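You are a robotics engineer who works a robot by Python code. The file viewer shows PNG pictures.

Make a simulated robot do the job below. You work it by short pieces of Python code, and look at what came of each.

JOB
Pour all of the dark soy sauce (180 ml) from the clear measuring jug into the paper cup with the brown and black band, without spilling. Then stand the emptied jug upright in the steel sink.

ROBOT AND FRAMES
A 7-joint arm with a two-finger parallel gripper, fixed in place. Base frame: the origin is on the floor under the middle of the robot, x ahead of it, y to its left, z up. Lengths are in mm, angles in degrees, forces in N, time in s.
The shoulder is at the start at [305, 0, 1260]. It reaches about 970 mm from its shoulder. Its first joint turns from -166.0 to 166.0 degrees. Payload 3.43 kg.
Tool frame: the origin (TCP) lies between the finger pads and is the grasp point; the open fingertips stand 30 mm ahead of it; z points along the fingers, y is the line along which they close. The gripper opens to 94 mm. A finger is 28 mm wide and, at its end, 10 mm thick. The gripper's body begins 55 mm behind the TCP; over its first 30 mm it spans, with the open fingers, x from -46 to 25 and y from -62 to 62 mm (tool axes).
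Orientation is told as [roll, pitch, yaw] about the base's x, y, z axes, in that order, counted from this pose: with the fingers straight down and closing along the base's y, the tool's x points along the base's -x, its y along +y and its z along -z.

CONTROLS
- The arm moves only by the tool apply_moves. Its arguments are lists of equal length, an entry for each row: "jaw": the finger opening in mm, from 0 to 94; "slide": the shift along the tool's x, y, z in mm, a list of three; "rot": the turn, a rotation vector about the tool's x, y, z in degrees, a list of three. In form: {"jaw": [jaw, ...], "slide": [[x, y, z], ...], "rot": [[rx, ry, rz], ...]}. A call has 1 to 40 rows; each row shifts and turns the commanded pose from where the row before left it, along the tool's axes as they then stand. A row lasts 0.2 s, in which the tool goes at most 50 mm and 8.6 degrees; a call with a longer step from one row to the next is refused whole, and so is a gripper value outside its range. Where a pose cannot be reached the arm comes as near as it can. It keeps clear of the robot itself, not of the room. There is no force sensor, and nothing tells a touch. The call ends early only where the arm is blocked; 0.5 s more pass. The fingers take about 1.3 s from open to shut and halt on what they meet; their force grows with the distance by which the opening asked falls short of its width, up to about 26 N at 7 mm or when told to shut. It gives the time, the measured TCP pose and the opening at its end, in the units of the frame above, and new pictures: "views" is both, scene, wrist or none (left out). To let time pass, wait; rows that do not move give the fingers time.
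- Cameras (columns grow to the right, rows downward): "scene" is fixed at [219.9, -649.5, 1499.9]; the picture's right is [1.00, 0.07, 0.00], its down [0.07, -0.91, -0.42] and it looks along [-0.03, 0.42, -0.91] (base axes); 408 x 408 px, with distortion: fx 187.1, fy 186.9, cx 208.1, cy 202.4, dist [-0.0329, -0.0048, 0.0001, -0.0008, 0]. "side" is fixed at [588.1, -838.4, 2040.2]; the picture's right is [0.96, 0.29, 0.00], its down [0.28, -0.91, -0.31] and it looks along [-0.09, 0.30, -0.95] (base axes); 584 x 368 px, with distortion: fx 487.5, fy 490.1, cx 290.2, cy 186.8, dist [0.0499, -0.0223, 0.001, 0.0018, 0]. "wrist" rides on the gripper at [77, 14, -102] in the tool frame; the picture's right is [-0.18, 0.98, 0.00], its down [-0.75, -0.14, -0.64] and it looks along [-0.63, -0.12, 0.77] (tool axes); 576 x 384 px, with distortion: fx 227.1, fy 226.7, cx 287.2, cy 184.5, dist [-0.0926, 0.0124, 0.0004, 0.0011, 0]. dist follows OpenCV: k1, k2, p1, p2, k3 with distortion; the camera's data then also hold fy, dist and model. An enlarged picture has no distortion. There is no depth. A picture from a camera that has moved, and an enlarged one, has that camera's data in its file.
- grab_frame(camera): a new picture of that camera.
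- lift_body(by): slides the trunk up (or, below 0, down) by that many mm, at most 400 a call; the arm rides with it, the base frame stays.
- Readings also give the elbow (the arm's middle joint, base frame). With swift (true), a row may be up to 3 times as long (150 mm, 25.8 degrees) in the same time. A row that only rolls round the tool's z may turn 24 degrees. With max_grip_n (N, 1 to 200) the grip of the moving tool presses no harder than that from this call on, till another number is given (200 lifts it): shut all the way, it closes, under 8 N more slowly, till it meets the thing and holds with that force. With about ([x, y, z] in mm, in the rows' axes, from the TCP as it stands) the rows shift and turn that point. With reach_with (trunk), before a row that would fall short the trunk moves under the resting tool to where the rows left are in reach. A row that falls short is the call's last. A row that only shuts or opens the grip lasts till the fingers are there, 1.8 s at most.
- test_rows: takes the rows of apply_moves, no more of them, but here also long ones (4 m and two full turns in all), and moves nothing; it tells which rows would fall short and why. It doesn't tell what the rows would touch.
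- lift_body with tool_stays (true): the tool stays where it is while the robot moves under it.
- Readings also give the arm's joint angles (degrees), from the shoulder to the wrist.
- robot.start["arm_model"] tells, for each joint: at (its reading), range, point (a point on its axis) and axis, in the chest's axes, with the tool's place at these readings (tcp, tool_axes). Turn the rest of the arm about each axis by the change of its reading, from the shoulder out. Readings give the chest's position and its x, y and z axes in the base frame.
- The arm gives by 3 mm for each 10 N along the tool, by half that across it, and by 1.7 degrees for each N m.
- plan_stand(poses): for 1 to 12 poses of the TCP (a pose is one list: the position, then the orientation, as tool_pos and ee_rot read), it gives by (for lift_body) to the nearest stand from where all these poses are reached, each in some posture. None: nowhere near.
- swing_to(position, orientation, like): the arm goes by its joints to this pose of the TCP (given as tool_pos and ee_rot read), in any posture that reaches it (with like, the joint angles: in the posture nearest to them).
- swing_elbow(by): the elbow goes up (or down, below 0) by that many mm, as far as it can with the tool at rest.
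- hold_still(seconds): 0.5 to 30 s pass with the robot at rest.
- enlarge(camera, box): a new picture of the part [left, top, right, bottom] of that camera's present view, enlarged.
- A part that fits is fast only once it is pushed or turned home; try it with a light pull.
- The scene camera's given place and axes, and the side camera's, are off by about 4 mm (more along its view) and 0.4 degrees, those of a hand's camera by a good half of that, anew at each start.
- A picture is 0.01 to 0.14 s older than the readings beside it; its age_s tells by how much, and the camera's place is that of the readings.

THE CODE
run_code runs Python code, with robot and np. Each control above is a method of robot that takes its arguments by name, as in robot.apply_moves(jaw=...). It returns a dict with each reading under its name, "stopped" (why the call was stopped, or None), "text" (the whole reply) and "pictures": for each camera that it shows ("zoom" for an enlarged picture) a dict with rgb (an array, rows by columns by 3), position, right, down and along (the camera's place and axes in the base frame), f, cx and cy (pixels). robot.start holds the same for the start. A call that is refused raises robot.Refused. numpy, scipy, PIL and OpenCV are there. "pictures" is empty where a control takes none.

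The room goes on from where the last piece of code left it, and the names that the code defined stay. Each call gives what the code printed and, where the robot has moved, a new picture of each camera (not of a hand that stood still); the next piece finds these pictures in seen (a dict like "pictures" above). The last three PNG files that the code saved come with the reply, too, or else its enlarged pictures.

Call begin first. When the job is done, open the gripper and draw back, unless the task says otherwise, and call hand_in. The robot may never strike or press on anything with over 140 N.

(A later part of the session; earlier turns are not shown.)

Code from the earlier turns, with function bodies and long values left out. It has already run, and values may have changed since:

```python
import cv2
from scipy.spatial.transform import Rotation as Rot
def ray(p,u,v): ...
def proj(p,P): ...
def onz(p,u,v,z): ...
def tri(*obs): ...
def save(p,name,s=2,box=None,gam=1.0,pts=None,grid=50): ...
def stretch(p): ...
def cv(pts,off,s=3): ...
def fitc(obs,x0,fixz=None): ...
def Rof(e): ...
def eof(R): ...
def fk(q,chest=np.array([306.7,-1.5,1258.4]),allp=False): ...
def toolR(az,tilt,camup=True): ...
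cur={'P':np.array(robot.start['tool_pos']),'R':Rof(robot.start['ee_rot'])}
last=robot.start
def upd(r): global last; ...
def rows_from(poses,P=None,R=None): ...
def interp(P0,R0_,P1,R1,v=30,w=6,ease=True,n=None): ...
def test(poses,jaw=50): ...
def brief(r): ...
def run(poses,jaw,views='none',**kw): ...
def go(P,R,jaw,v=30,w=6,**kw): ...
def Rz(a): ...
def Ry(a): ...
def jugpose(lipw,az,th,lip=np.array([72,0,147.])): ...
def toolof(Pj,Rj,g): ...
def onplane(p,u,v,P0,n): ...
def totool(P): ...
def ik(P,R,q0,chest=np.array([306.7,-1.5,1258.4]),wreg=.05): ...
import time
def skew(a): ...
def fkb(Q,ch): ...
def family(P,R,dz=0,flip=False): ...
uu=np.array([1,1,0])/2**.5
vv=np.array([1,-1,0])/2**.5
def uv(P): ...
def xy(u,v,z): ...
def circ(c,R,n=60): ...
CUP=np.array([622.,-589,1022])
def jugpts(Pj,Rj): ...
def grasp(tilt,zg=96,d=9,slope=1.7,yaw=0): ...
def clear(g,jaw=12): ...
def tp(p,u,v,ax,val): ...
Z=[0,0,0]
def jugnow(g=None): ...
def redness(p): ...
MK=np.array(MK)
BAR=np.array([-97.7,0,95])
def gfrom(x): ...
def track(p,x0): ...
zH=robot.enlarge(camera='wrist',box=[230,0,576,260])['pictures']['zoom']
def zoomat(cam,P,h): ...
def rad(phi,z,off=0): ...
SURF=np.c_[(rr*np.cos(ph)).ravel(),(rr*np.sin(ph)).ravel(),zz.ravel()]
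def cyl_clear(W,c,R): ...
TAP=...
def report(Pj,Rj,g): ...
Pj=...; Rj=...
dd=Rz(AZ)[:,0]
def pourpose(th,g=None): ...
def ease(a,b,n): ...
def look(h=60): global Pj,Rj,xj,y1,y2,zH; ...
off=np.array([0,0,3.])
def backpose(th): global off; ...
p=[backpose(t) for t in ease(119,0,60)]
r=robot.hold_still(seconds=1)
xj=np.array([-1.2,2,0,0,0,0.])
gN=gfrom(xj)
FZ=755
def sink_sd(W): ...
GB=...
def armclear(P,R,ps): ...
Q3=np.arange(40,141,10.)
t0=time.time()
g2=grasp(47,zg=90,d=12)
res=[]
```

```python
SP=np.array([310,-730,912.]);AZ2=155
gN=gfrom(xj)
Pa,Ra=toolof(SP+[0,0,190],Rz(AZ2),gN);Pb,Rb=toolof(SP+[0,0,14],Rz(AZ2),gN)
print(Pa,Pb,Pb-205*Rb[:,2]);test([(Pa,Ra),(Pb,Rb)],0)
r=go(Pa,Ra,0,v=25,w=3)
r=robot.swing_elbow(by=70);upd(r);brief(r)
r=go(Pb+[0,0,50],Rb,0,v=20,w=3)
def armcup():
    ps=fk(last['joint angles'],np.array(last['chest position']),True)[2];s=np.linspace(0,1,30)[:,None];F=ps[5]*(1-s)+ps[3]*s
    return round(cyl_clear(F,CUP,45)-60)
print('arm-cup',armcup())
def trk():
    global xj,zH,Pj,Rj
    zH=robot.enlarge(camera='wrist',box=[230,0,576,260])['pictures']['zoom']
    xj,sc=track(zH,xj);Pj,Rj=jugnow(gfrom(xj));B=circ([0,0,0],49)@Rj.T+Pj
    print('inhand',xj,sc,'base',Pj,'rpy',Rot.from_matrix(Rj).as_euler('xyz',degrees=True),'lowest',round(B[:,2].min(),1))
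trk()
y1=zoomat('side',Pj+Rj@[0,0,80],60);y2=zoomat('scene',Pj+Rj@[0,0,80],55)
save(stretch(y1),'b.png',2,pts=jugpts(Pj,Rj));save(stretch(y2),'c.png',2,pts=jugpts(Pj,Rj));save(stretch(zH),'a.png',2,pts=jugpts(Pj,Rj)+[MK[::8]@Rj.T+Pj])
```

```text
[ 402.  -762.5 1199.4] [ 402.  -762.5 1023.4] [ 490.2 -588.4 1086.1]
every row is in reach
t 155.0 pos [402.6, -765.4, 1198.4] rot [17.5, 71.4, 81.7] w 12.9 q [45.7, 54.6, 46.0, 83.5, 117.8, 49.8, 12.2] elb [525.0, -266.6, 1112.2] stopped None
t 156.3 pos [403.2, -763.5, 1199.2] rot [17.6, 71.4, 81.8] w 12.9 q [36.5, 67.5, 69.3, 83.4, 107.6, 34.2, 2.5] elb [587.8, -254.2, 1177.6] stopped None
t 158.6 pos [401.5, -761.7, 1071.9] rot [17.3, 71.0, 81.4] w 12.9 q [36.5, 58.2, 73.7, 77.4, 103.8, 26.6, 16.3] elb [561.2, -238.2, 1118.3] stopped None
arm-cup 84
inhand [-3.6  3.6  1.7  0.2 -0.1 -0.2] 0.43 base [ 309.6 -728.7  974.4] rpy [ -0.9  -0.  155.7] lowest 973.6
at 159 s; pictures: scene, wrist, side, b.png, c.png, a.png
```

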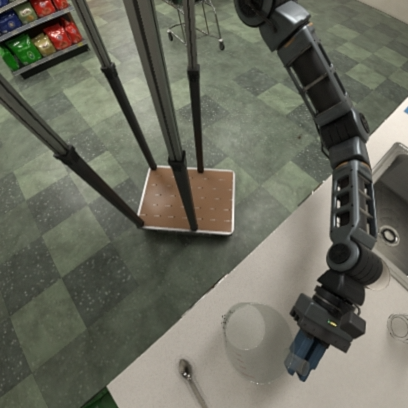

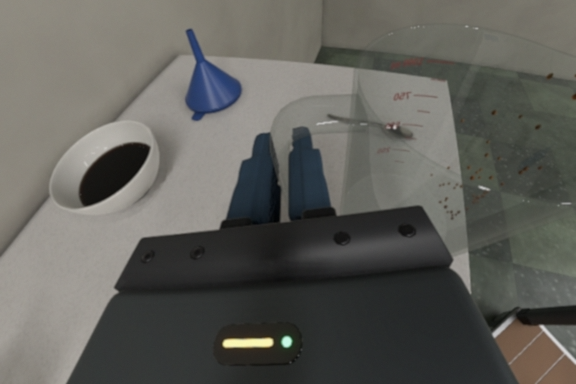

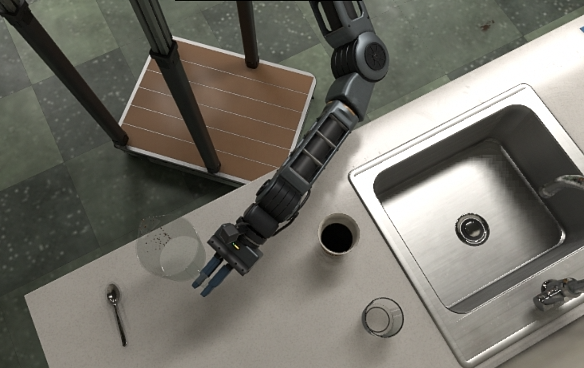

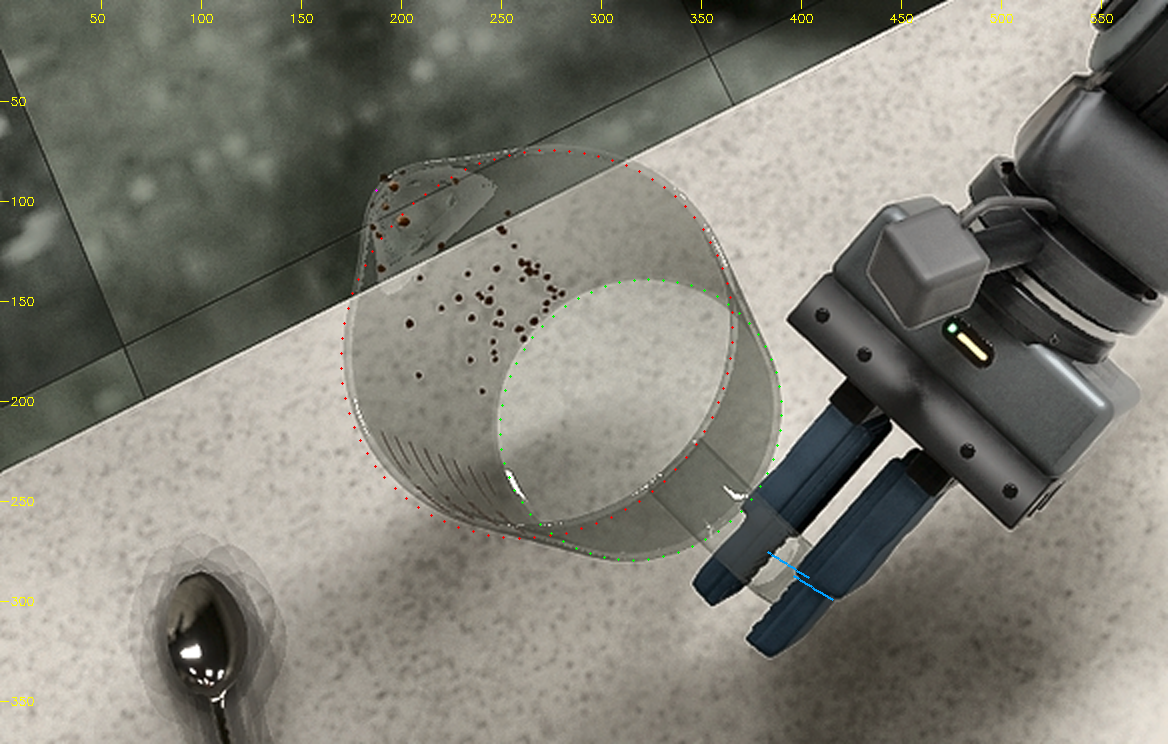

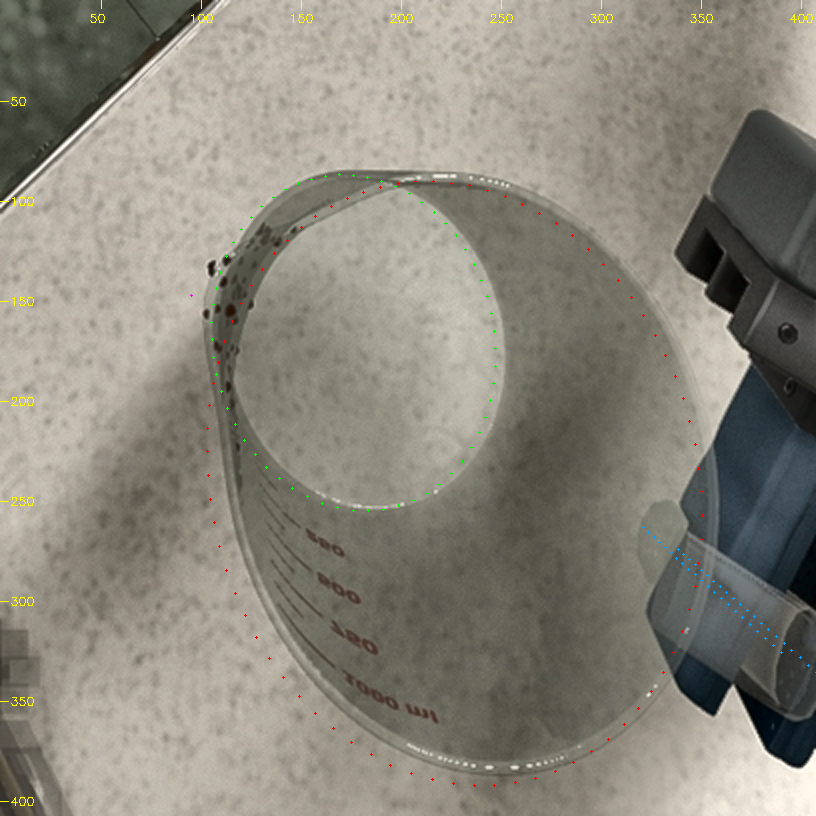

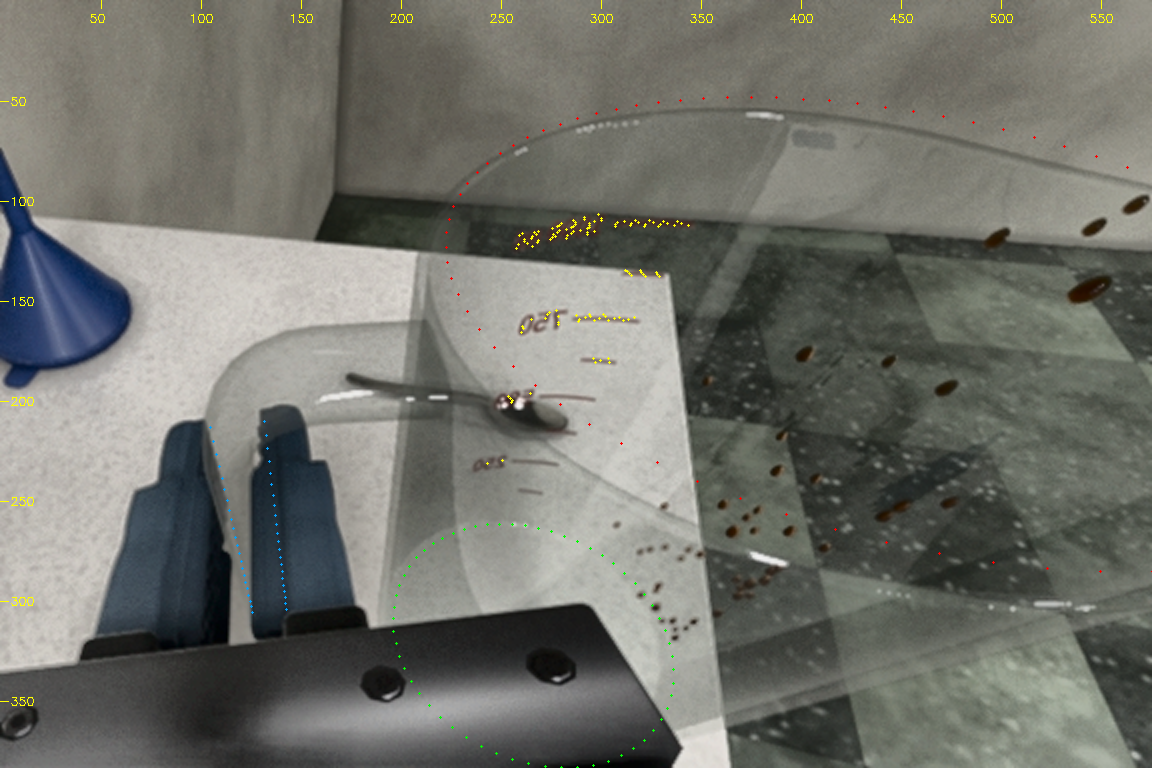

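```python
gN=gfrom(np.array([-2.8,3.6,1.0,0,0,0]))
for h in (10,4,0,-3):
    P,R=toolof(SP+[0,0,h],Rz(AZ2),gN);r=go(P,R,0,v=8 if h==10 else 2);trk();print('arm-cup',armcup())
    if xj[1]<2.4: break
```

```text
t 161.0 pos [401.4, -763.6, 1020.7] rot [17.5, 70.9, 81.5] w 12.9 q [37.7, 54.6, 74.0, 72.5, 97.5, 23.8, 26.8] elb [542.9, -234.3, 1096.8] stopped None
inhand [-2.2  3.5  0.9  0.1 -0.   0.1] 0.19 base [ 308.8 -731.4  923.7] rpy [  0.5  -0.2 154.9] lowest 923.2
arm-cup 49
t 162.5 pos [402.2, -763.0, 1013.1] rot [18.2, 71.6, 82.3] w 12.9 q [37.9, 53.6, 73.6, 71.7, 95.4, 23.2, 30.0] elb [542.8, -230.7, 1094.1] stopped None
inhand [-2.4  3.4  0.1  0.2 -0.1 -0.1] 0.18 base [ 309.7 -730.3  916.2] rpy [  1.1  -0.2 154.1] lowest 915.2
arm-cup 43
t 163.5 pos [402.8, -761.2, 1010.5] rot [17.8, 70.7, 81.7] w 12.9 q [37.8, 53.9, 74.1, 71.7, 96.5, 23.7, 28.5] elb [544.6, -231.5, 1092.1] stopped None
inhand [-2.9  3.4  0.7  0.3 -0.1  0. ] 0.22 base [ 310.7 -726.9  913.7] rpy [ -0.4  -0.4 154.6] lowest 913.3
arm-cup 43
t 164.5 pos [401.9, -762.3, 1009.8] rot [17.9, 71.2, 81.9] w 12.9 q [38.3, 53.5, 73.5, 70.8, 94.9, 23.2, 30.8] elb [540.2, -232.7, 1091.5] stopped None
inhand [-4.6  3.6  0.7  0.1  0.1 -0.1] 0.2 base [ 311.2 -726.7  912.4] rpy [ -1.6  -0.1 154.6] lowest 911.1
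arm-cup 41
at 165 s; pictures: scene, wrist, side, 171_zoom.png, 173_zoom.png, 175_zoom.png
```

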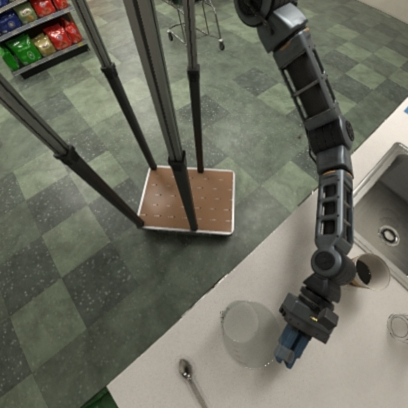

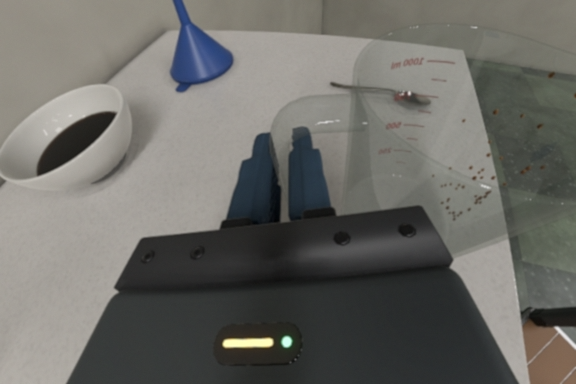

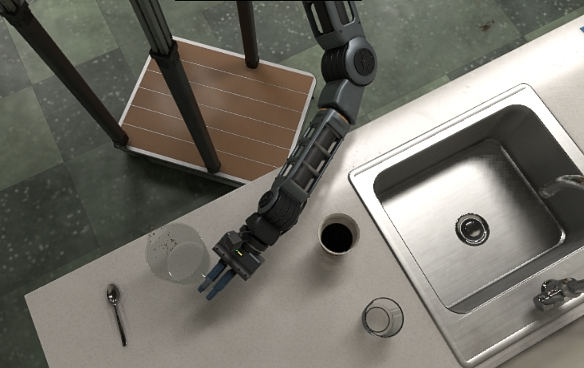

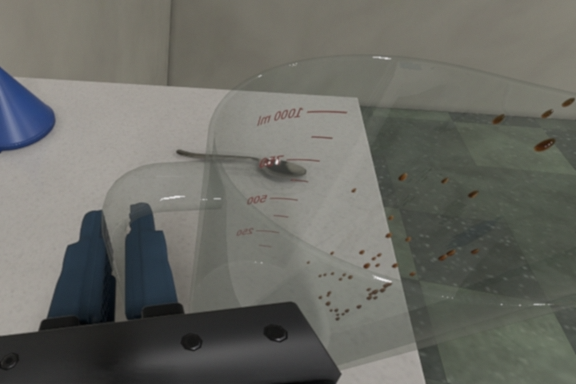

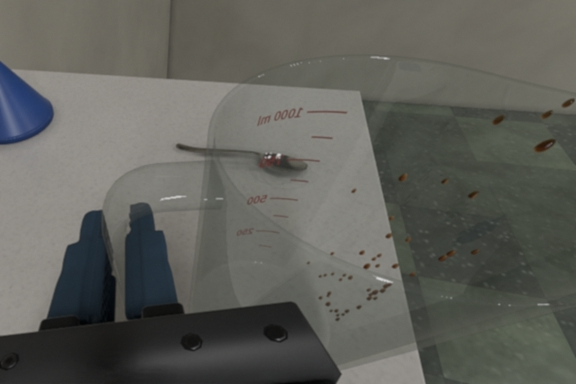

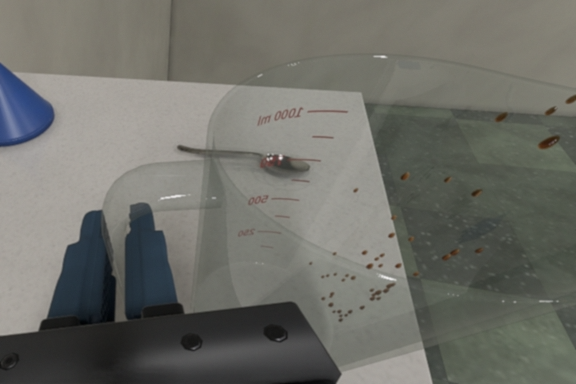

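```python
r=robot.apply_moves(jaw=[17,22,28],slide=[Z]*3,rot=[Z]*3);upd(r);brief(r)
r=robot.hold_still(seconds=1);upd(r);trk()
y1=zoomat('side',Pj+Rj@[-20,0,80],60);y2=zoomat('scene',Pj+Rj@[-20,0,80],55)
pts=jugpts(np.r_[Pj[:2],912],Rz(154.6))
save(stretch(y1),'b.png',2,pts=pts);save(stretch(y2),'c.png',2,pts=pts);save(stretch(zH),'a.png',2,pts=pts)
```

```text
t 166.7 pos [400.1, -763.5, 1005.5] rot [17.1, 71.0, 81.2] w 27.8 q [38.3, 53.6, 73.8, 70.9, 95.7, 23.1, 30.1] elb [540.2, -232.7, 1091.5] stopped None
inhand [-2.9  2.7 -0.3 -0.2  0.1  0.6] 0.2 base [ 308.3 -728.4  909.9] rpy [ -0.1  -0.8 153.7] lowest 909.3
at 168 s; pictures: scene, wrist, side, b.png, c.png, a.png
```

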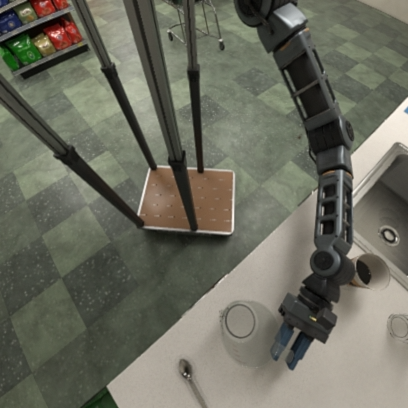

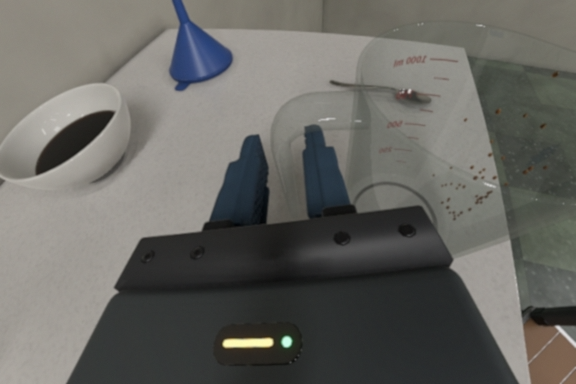

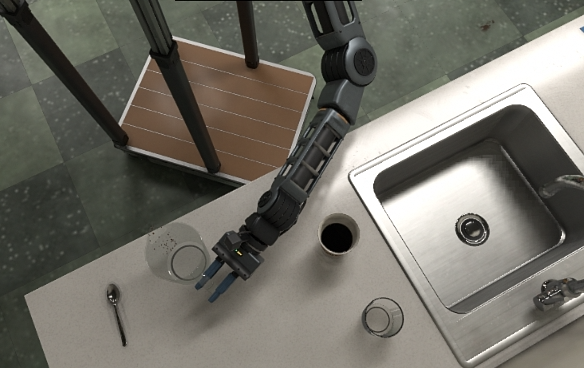

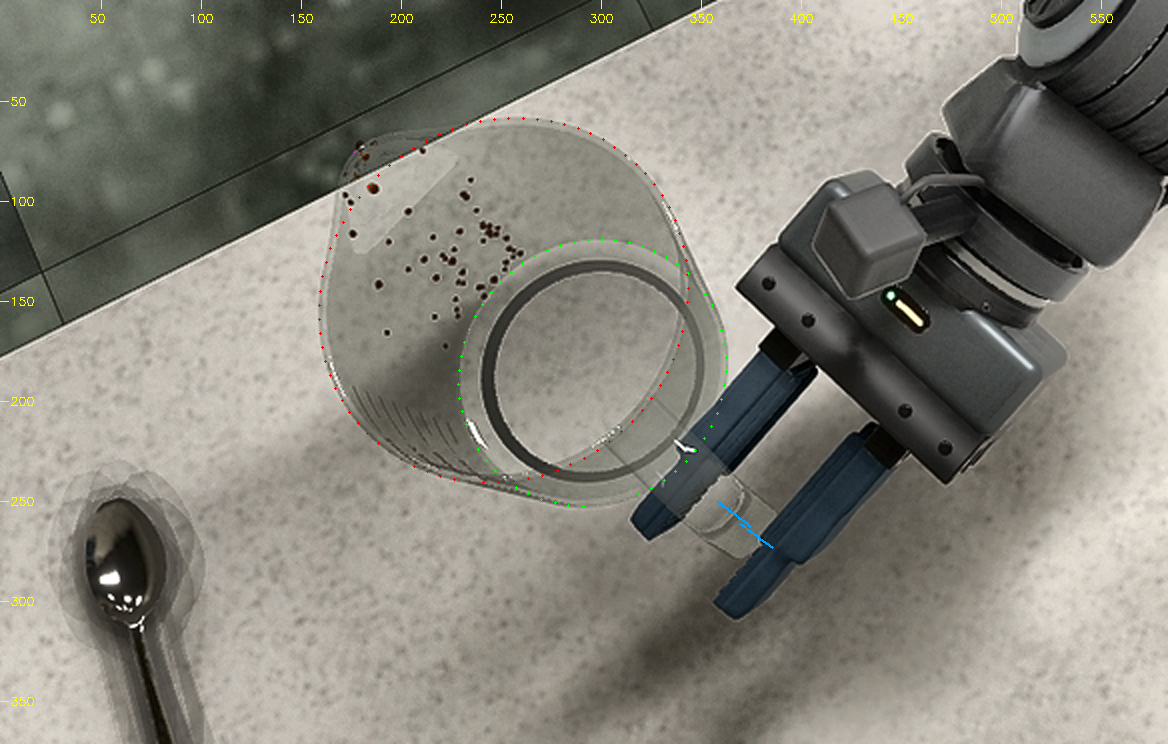

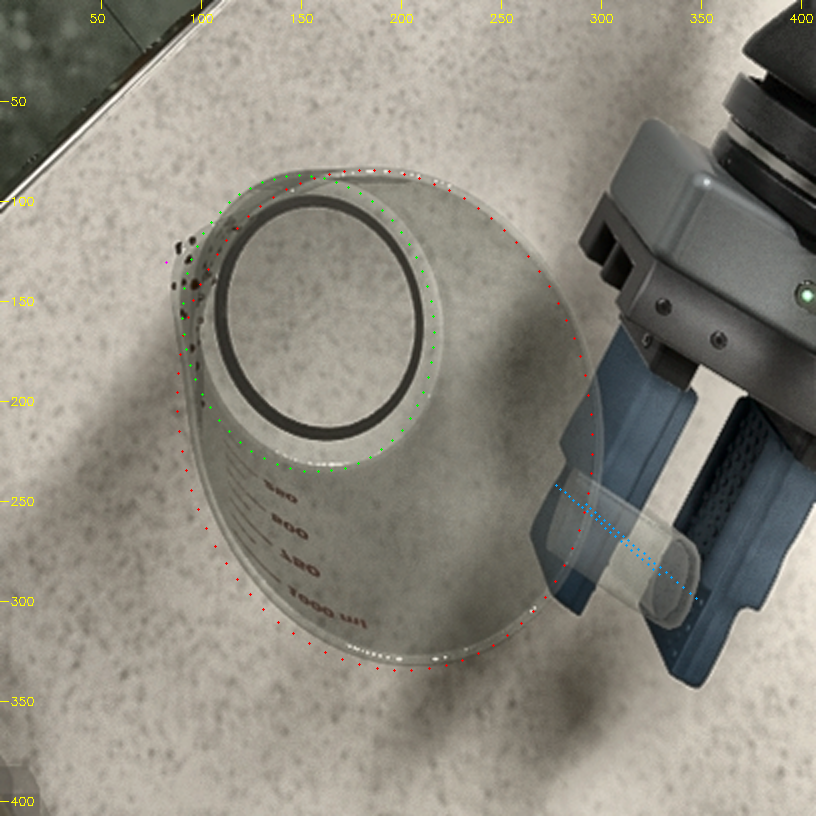

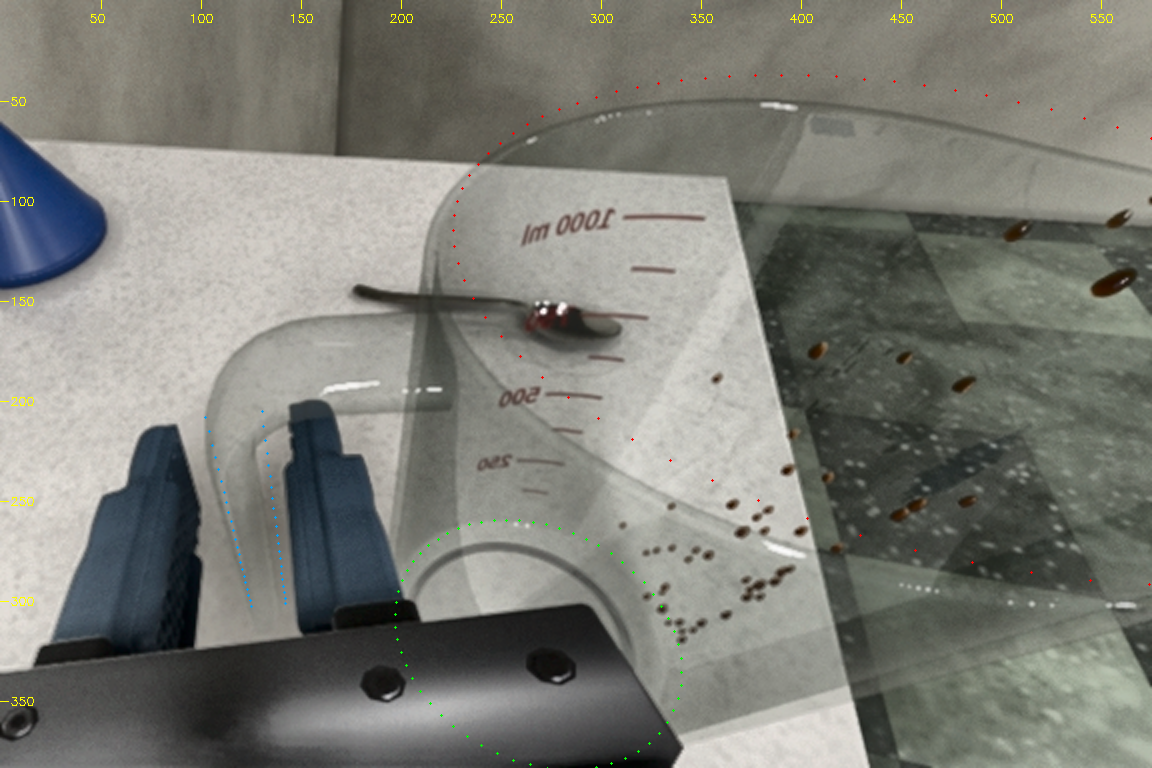

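```python
JC2=np.array([308.8,-728.4,911.]);AZ2=154.0
g2=grasp(45,zg=90,d=13,yaw=-1)
P,R=toolof(JC2,Rz(AZ2),g2)
p=interp(cur['P'],cur['R'],P,R,5,2.2)
for Pi,Ri in p[::3]+[p[-1]]:
    gi=(Rz(AZ2).T@(Pi-JC2),Rz(AZ2).T@Ri);print(clear(gi,28),gi[1].T@(BAR-gi[0]))
test(p,28);r=run(p,28);print('err',totool(P),'arm-cup',armcup())
zE=robot.enlarge(camera='wrist',box=[200,60,576,320])['pictures']['zoom']
y1=zoomat('side',JC2+Rz(AZ2)@[-40,0,80],55)
pts=jugpts(JC2,Rz(AZ2))
save(stretch(zE),'a.png',2,pts=pts);save(stretch(y1),'b.png',2,pts=pts)
```

```text
[np.float64(15.5), np.float64(10.0)] [ 3.2 -0.1  7.9]
[np.float64(14.2), np.float64(9.8)] [ 3.2 -0.1  7.9]
[np.float64(11.7), np.float64(9.6)] [ 3.1 -0.1  8.1]
[np.float64(9.4), np.float64(9.2)] [ 3.1 -0.   8.5]
[np.float64(8.0), np.float64(8.8)] [ 3.2 -0.   8.9]
[np.float64(7.3), np.float64(8.4)] [3.4 0.  9.3]
[np.float64(6.9), np.float64(8.2)] [3.5 0.  9.5]
[np.float64(6.9), np.float64(8.1)] [3.5 0.  9.5]
every row is in reach
t 172.0 pos [401.5, -764.0, 1011.6] rot [2.1, 45.1, 64.6] w 27.8 q [43.3, 68.1, 81.0, 67.4, 104.3, 45.1, 11.1] elb [552.0, -284.9, 1176.6] stopped None
err [-1.4  0.9  0.6] arm-cup 108
at 172 s; pictures: scene, wrist, side, a.png, b.png
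```

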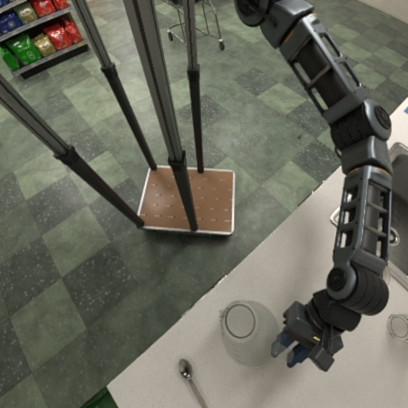

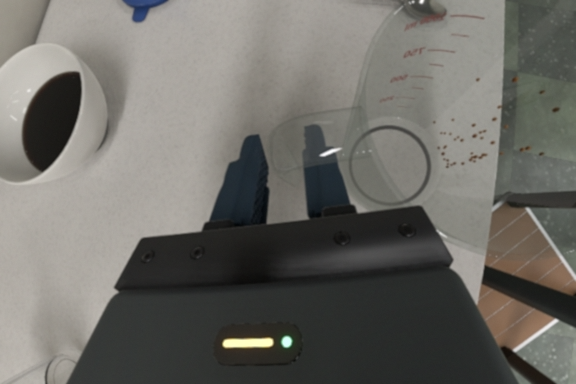

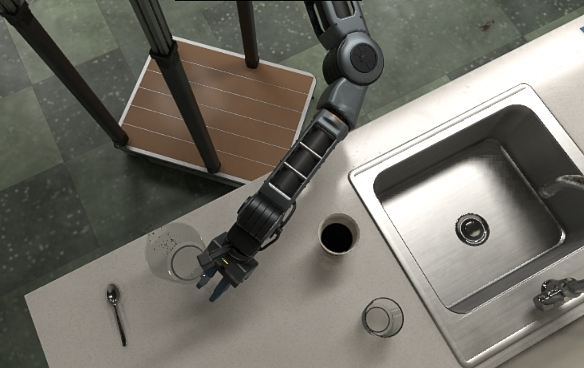

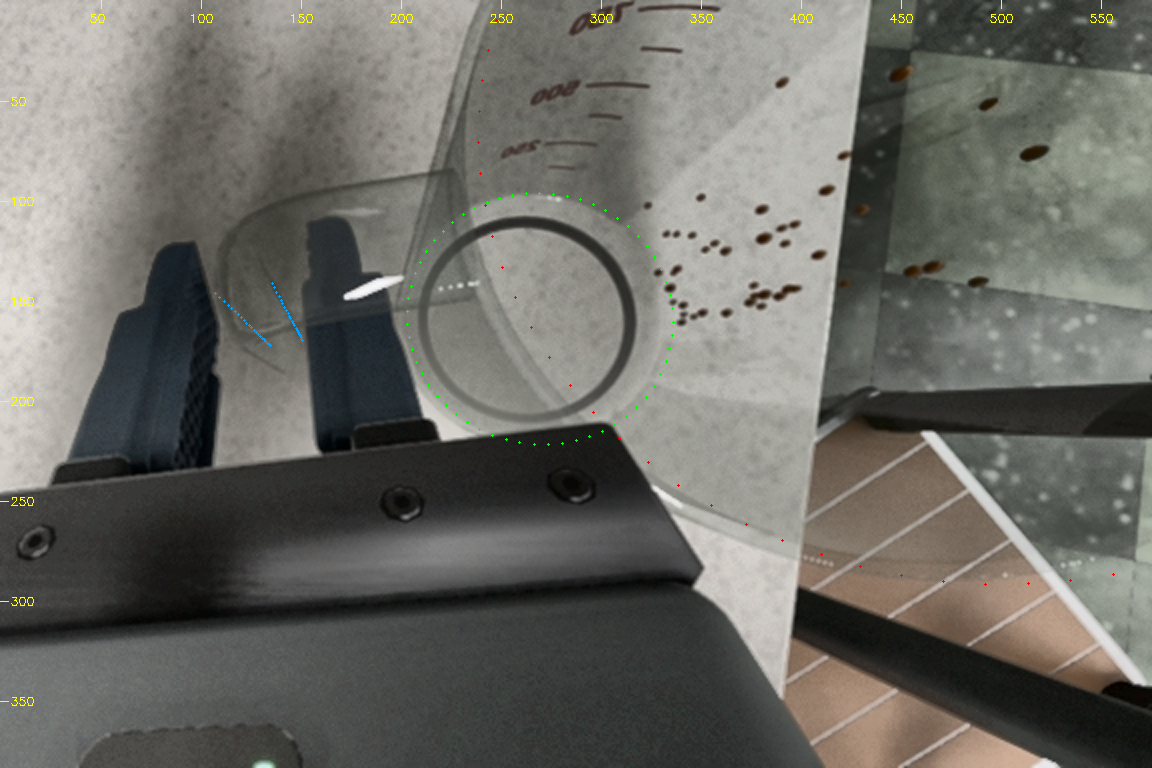

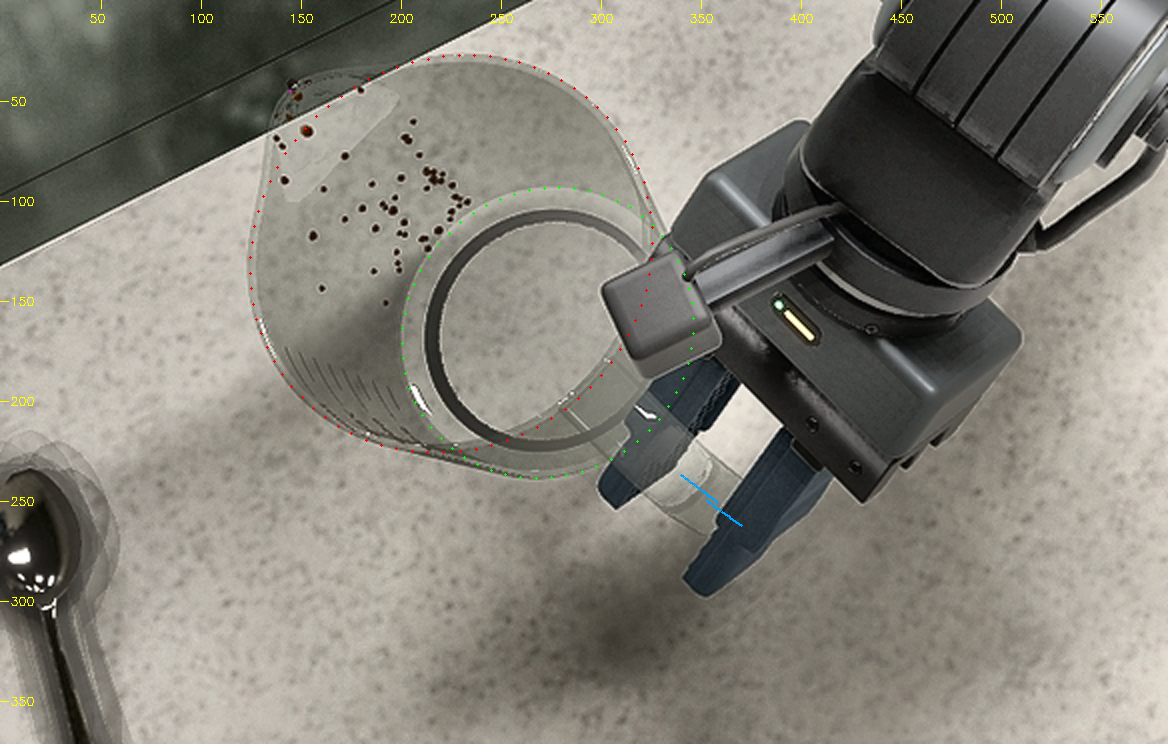

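```python
r=robot.apply_moves(jaw=[22,16,0,0,0],slide=[Z]*5,rot=[Z]*5);upd(r);brief(r)
r=robot.hold_still(seconds=0.7);upd(r)
BOX=[300,0,576,200]
zG2=robot.enlarge(camera='wrist',box=BOX)['pictures']['zoom']
Rj0=Rz(AZ2);JC0=JC2.copy();gJ=(Rj0.T@(cur['P']-JC0),Rj0.T@cur['R']);BAR=np.array([-97.6,0,90])
def dark(p):
    g_=cv2.cvtColor(p['rgb'],cv2.COLOR_RGB2GRAY);im=p['rgb'].astype(float)+8
    r=np.log(im[...,0]/(.5*(im[...,1]+im[...,2])));r=r-cv2.medianBlur(((r+1)*100).clip(0,255).astype(np.uint8),21)/100.+1
    return np.clip(r-.03,0,.15)
redness=dark
rg=dark(zG2);ys,xs=np.nonzero(rg>.05);MK=[]
for u,v in zip(xs,ys):
    o,d=ray(zG2,u,v);o=Rj0.T@(o-JC0);d=Rj0.T@d
    k=10.4/145;a=d[0]**2+d[1]**2-(k*d[2])**2;R_=48.5+k*o[2];b=2*(o[0]*d[0]+o[1]*d[1]-R_*k*d[2]);c=o[0]**2+o[1]**2-R_**2
    if b*b-4*a*c>0:
        X=o+d*(-b+np.sqrt(b*b-4*a*c))/(2*a)
        if 5<X[2]<128 and X[0]>-30: MK.append(X)
MK=np.array(MK);print(len(MK))
def trk():
    global xj,zH,Pj,Rj
    zH=robot.enlarge(camera='wrist',box=BOX)['pictures']['zoom']
    xj,sc=track(zH,xj);Pj,Rj=jugnow(gfrom(xj));B=circ([0,0,0],49)@Rj.T+Pj
    print('inhand',xj,sc,'base',Pj,uv(Pj),'rpy',Rot.from_matrix(Rj).as_euler('xyz',degrees=True),'lowest',round(B[:,2].min(),1))
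xj=np.zeros(6)
r=go(cur['P']+[0,0,30],cur['R'],0,v=6);r=robot.hold_still(seconds=1);upd(r);trk()
y1=zoomat('side',Pj+Rj@[-20,0,80],60)
save(zG2,'a.png',1.5,pts=[MK[::5]@Rj0.T+JC0]);save(stretch(zH),'b.png',1.5,pts=jugpts(Pj,Rj)+[MK[::8]@Rj.T+Pj]);save(stretch(y1),'c.png',1.5,pts=jugpts(Pj,Rj))
```

```text
t 173.5 pos [399.6, -762.7, 1011.4] rot [2.4, 45.1, 64.7] w 13.7 q [43.2, 68.1, 81.0, 67.6, 104.2, 45.2, 11.0] elb [552.5, -286.7, 1179.3] stopped None
3439
t 176.2 pos [402.0, -763.5, 1042.0] rot [2.1, 45.0, 64.5] w 13.8 q [42.7, 70.4, 80.5, 69.7, 104.0, 47.2, 8.9] elb [559.4, -283.9, 1192.2] stopped None
inhand [-1.4  2.4 -2.2  2.3 -0.5 -0.2] 0.64 base [ 315.7 -724.6  936.8] [-289.1  735.6  936.8] rpy [ -1.6   2.5 151.8] lowest 934.3
at 177 s; pictures: scene, wrist, side, a.png, b.png, c.png
```

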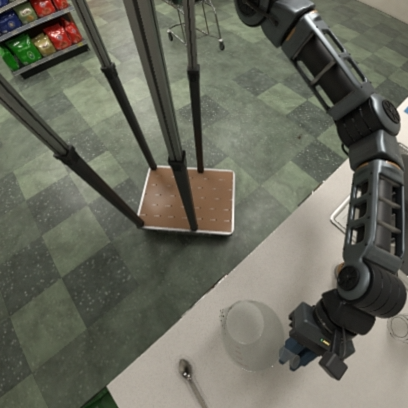

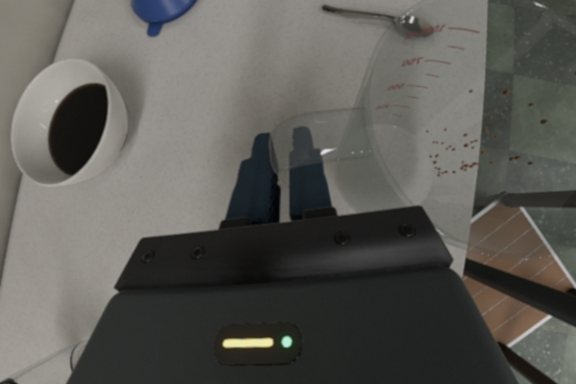

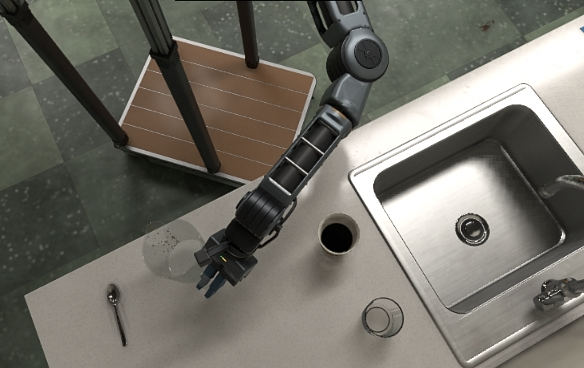

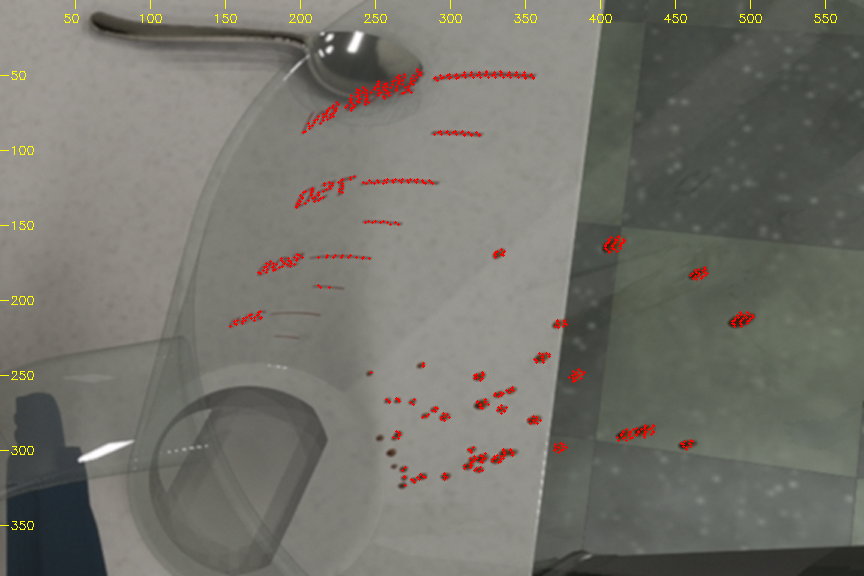

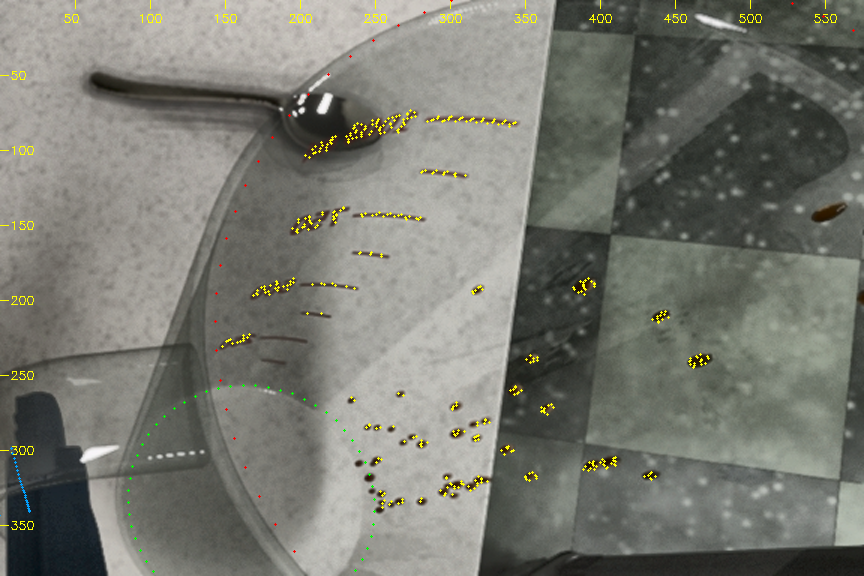

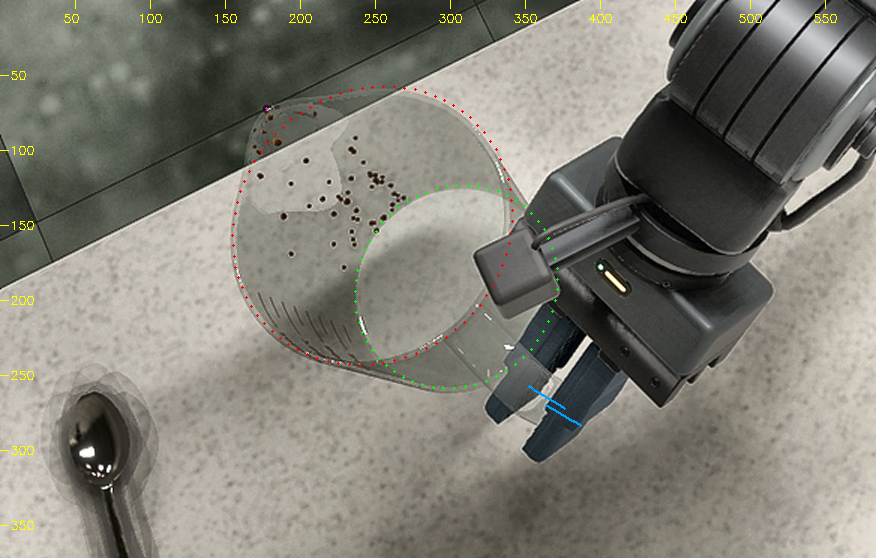

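```python
gN=gfrom(xj)
WP=[(np.array([325,-715,1070.]),155),(np.array([560,-430,1070.]),165),(xy(255,825,985),172),(xy(265,835,925),173),(xy(290,855,810),175),(xy(290,855,755),175)]
poses=[toolof(p_,Rz(a),gN) for p_,a in WP]
test(poses,0)
Q3=np.arange(40,121,10.)
prev=(cur['P'],cur['R'])
for P1,R1 in poses:
    for Pi,Ri in interp(*prev,P1,R1,ease=False,n=3):
        Rj_=Ri@gN[1].T;Pj_=Pi-Rj_@gN[0];W=SURF@Rj_.T+Pj_
        Q,m,ps=family(Pi,Ri,last['chest position'][2]-1258.4);a,tp_=armclear(Pi,Ri,ps)
        print(uv(Pj_),'jug-sink',round(sink_sd(W).min()),'cup',round(cyl_clear(W,CUP,45)),'arm',a[[1,4,7]].round(),'tap',tp_[4].round(),'margin',m[[1,4,7]].round())
    prev=(P1,R1)
```

```text
every row is in reach
[-284.7  735.4  981.2] jug-sink 57 cup 235 arm [140. 140. 140.] tap 363.0 margin [41. 51. 31.]
[-280.2  735.4 1025.6] jug-sink 103 cup 232 arm [179. 183. 183.] tap 355.0 margin [43. 47. 26.]
[-275.8  735.4 1070. ] jug-sink 148 cup 233 arm [198. 226. 226.] tap 351.0 margin [43. 42. 21.]
[-153.4  723.3 1070. ] jug-sink 148 cup 135 arm [161. 226. 226.] tap 317.0 margin [35. 45. 17.]
[ -30.8  711.5 1070. ] jug-sink 148 cup 77 arm [153. 226. 226.] tap 288.0 margin [29. 41. 14.]
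[  91.9  700.  1070. ] jug-sink 148 cup 90 arm [176. 226. 226.] tap 235.0 margin [25. 37. 13.]
[ 146.2  741.6 1041.7] jug-sink 120 cup 76 arm [180. 200. 200.] tap 174.0 margin [28. 46. 20.]
[ 200.5  783.2 1013.3] jug-sink 91 cup 96 arm [181. 182. 182.] tap 110.0 margin [31. 52. 25.]
[255. 825. 985.] jug-sink 66 cup 136 arm [181. 181. 181.] tap 47.0 margin [35. 51. 31.]
[258.3 828.3 965. ] jug-sink 48 cup 138 arm [163. 163. 163.] tap 43.0 margin [36. 53. 33.]
[261.7 831.7 945. ] jug-sink 34 cup 139 arm [146. 146. 146.] tap 44.0 margin [37. 55. 35.]
[265. 835. 925.] jug-sink 29 cup 141 arm [130. 130. 130.] tap 51.0 margin [39. 56. 37.]
[273.3 841.7 886.7] jug-sink 32 cup 146 arm [103. 103. 103.] tap 62.0 margin [41. 58. 37.]
[281.7 848.3 848.3] jug-sink 35 cup 154 arm [86. 86. 86.] tap 60.0 margin [44. 55. 37.]
[290. 855. 810.] jug-sink 39 cup 162 arm [69. 69. 69.] tap 72.0 margin [47. 47. 37.]
[290.  855.  791.7] jug-sink 37 cup 162 arm [63. 63. 63.] tap 85.0 margin [43. 43. 37.]
[290.  855.  773.3] jug-sink 35 cup 162 arm [57. 59. 59.] tap 99.0 margin [39. 39. 37.]
[290. 855. 755.] jug-sink 33 cup 162 arm [42. 44. 45.] tap 115.0 margin [34. 34. 34.]
at 177 s; pictures: scene, wrist, side
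```

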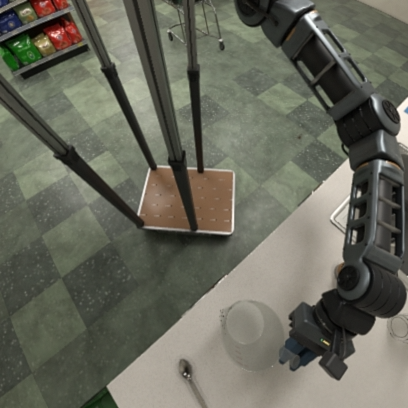

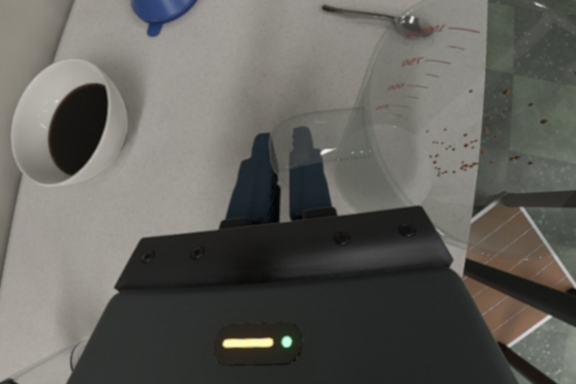

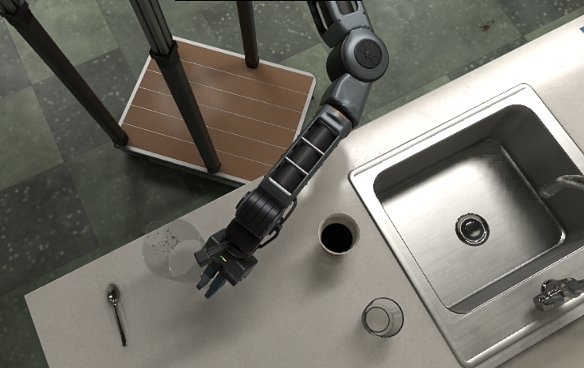

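```python
r=go(*poses[0],0,v=25,w=3);r=go(*poses[1],0,v=28,w=3)
r=go(*toolof(xy(230,805,985),Rz(171),gN),0,v=22,w=3);trk()
y1=robot.enlarge(camera='side',box=[330,110,584,290])['pictures']['zoom']
save(y1,'a.png',2,gam=.8,pts=jugpts(Pj,Rj)+[TAP])
```

```text
t 179.3 pos [417.4, -747.8, 1169.6] rot [5.8, 46.4, 70.2] w 13.8 q [38.4, 78.8, 76.0, 78.1, 100.6, 54.4, -0.6] elb [592.5, -275.2, 1253.6] stopped None
t 184.8 pos [657.3, -446.6, 1169.7] rot [6.2, 46.5, 80.7] w 13.8 q [-11.1, 71.1, 75.7, 110.3, 92.8, 63.8, 8.3] elb [686.6, 36.1, 1201.6] stopped None
t 187.8 pos [830.4, -411.3, 1084.8] rot [5.4, 46.4, 85.9] w 13.8 q [-12.0, 67.4, 75.2, 82.9, 86.2, 63.2, 35.2] elb [678.1, 40.7, 1176.2] stopped None
inhand [-1.9  2.9 -2.7  0.3 -0.2 -0.2] 0.58 base [ 734.9 -403.3  982.9] [234.5 804.8 982.9] rpy [ -0.5   0.9 170.3] lowest 982.1
at 188 s; pictures: scene, wrist, side, a.png
```

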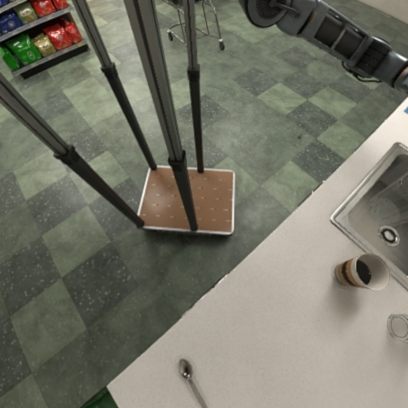

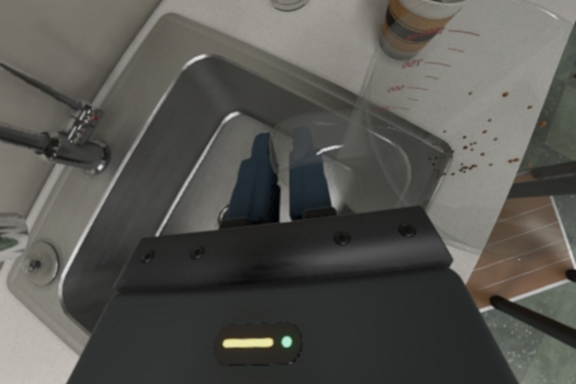

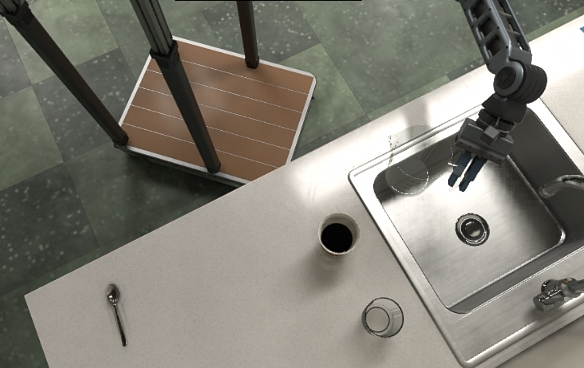

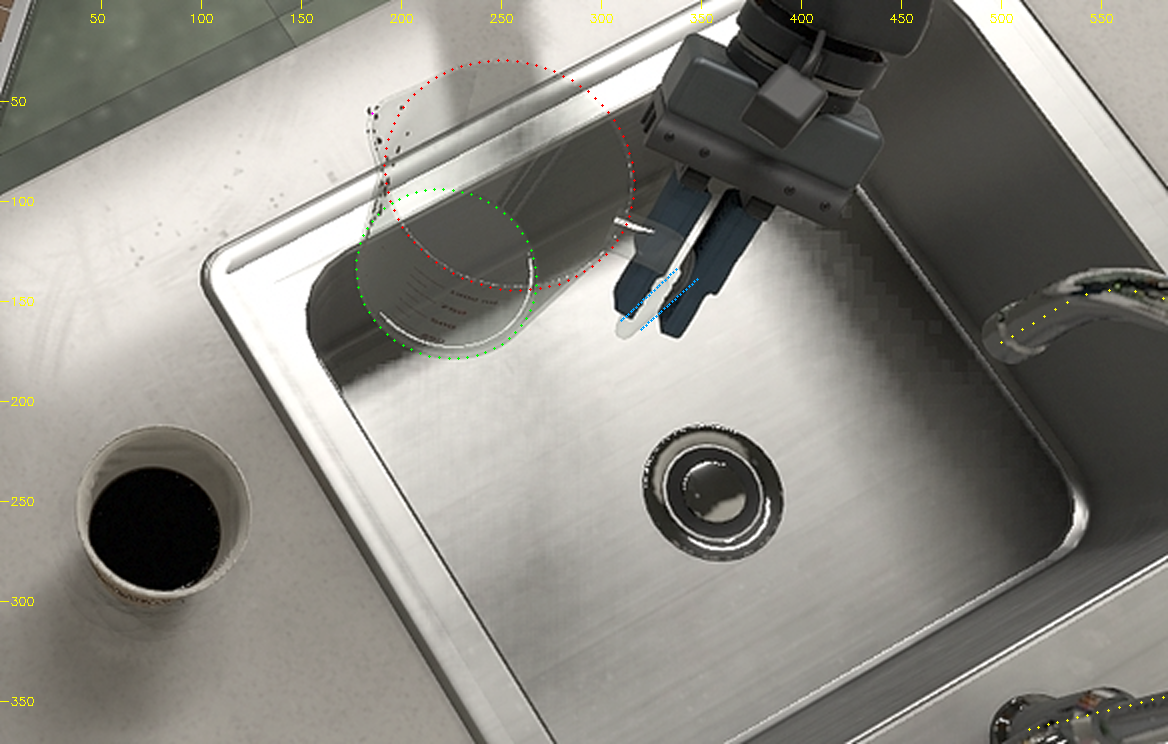

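```python
X=tri((seen['wrist'],20,236),(y1,503,171));print('tap tip',X,uv(X[0]))
gN=gfrom(xj)
r=go(*toolof(xy(262,833,935),Rz(173),gN),0,v=12,w=3)
r=go(*toolof(xy(288,860,810),Rz(175),gN),0,v=14,w=3);trk()
def armsink():
    P,R,ps=fk(last['joint angles'],np.array(last['chest position']),True);return [x.round() for x in armclear(cur['P'],cur['R'],ps[None])]
print(armsink())
y1=robot.enlarge(camera='side',box=[360,110,560,270])['pictures']['zoom']
y2=robot.enlarge(camera='scene',box=[320,150,408,260])['pictures']['zoom']
wS=robot.grab_frame(camera='wrist')['pictures']['wrist']
save(y1,'a.png',2,gam=.8,pts=jugpts(Pj,Rj));save(y2,'b.png',2,gam=.8,pts=jugpts(Pj,Rj));save(wS,'c.png',2,gam=.8,pts=[circ(xy(394,970,755),42),circ(xy(394,970,745),42)])
```

```text
tap tip (array([ 980.3, -414.5, 1112.8]), [1.3, 1.3]) [ 400.1  986.3 1112.8]
t 189.9 pos [872.6, -409.5, 1036.7] rot [7.2, 46.7, 89.9] w 13.8 q [-9.4, 65.0, 74.6, 71.8, 84.7, 61.7, 42.9] elb [675.1, 22.7, 1163.4] stopped None
t 193.5 pos [909.8, -401.7, 910.2] rot [6.3, 46.7, 91.3] w 13.8 q [-1.7, 58.8, 72.5, 49.2, 81.1, 57.0, 62.5] elb [656.9, -25.7, 1125.6] stopped None
inhand [-1.9  2.8 -2.7  1.3 -0.7 -0.5] 0.72 base [ 811.7 -401.7  809.2] [289.9 858.  809.2] rpy [ -0.1   0.2 175.1] lowest 809.0
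[array([70.]), array([71.])]
at 194 s; pictures: scene, wrist, side, a.png, b.png, c.png
```

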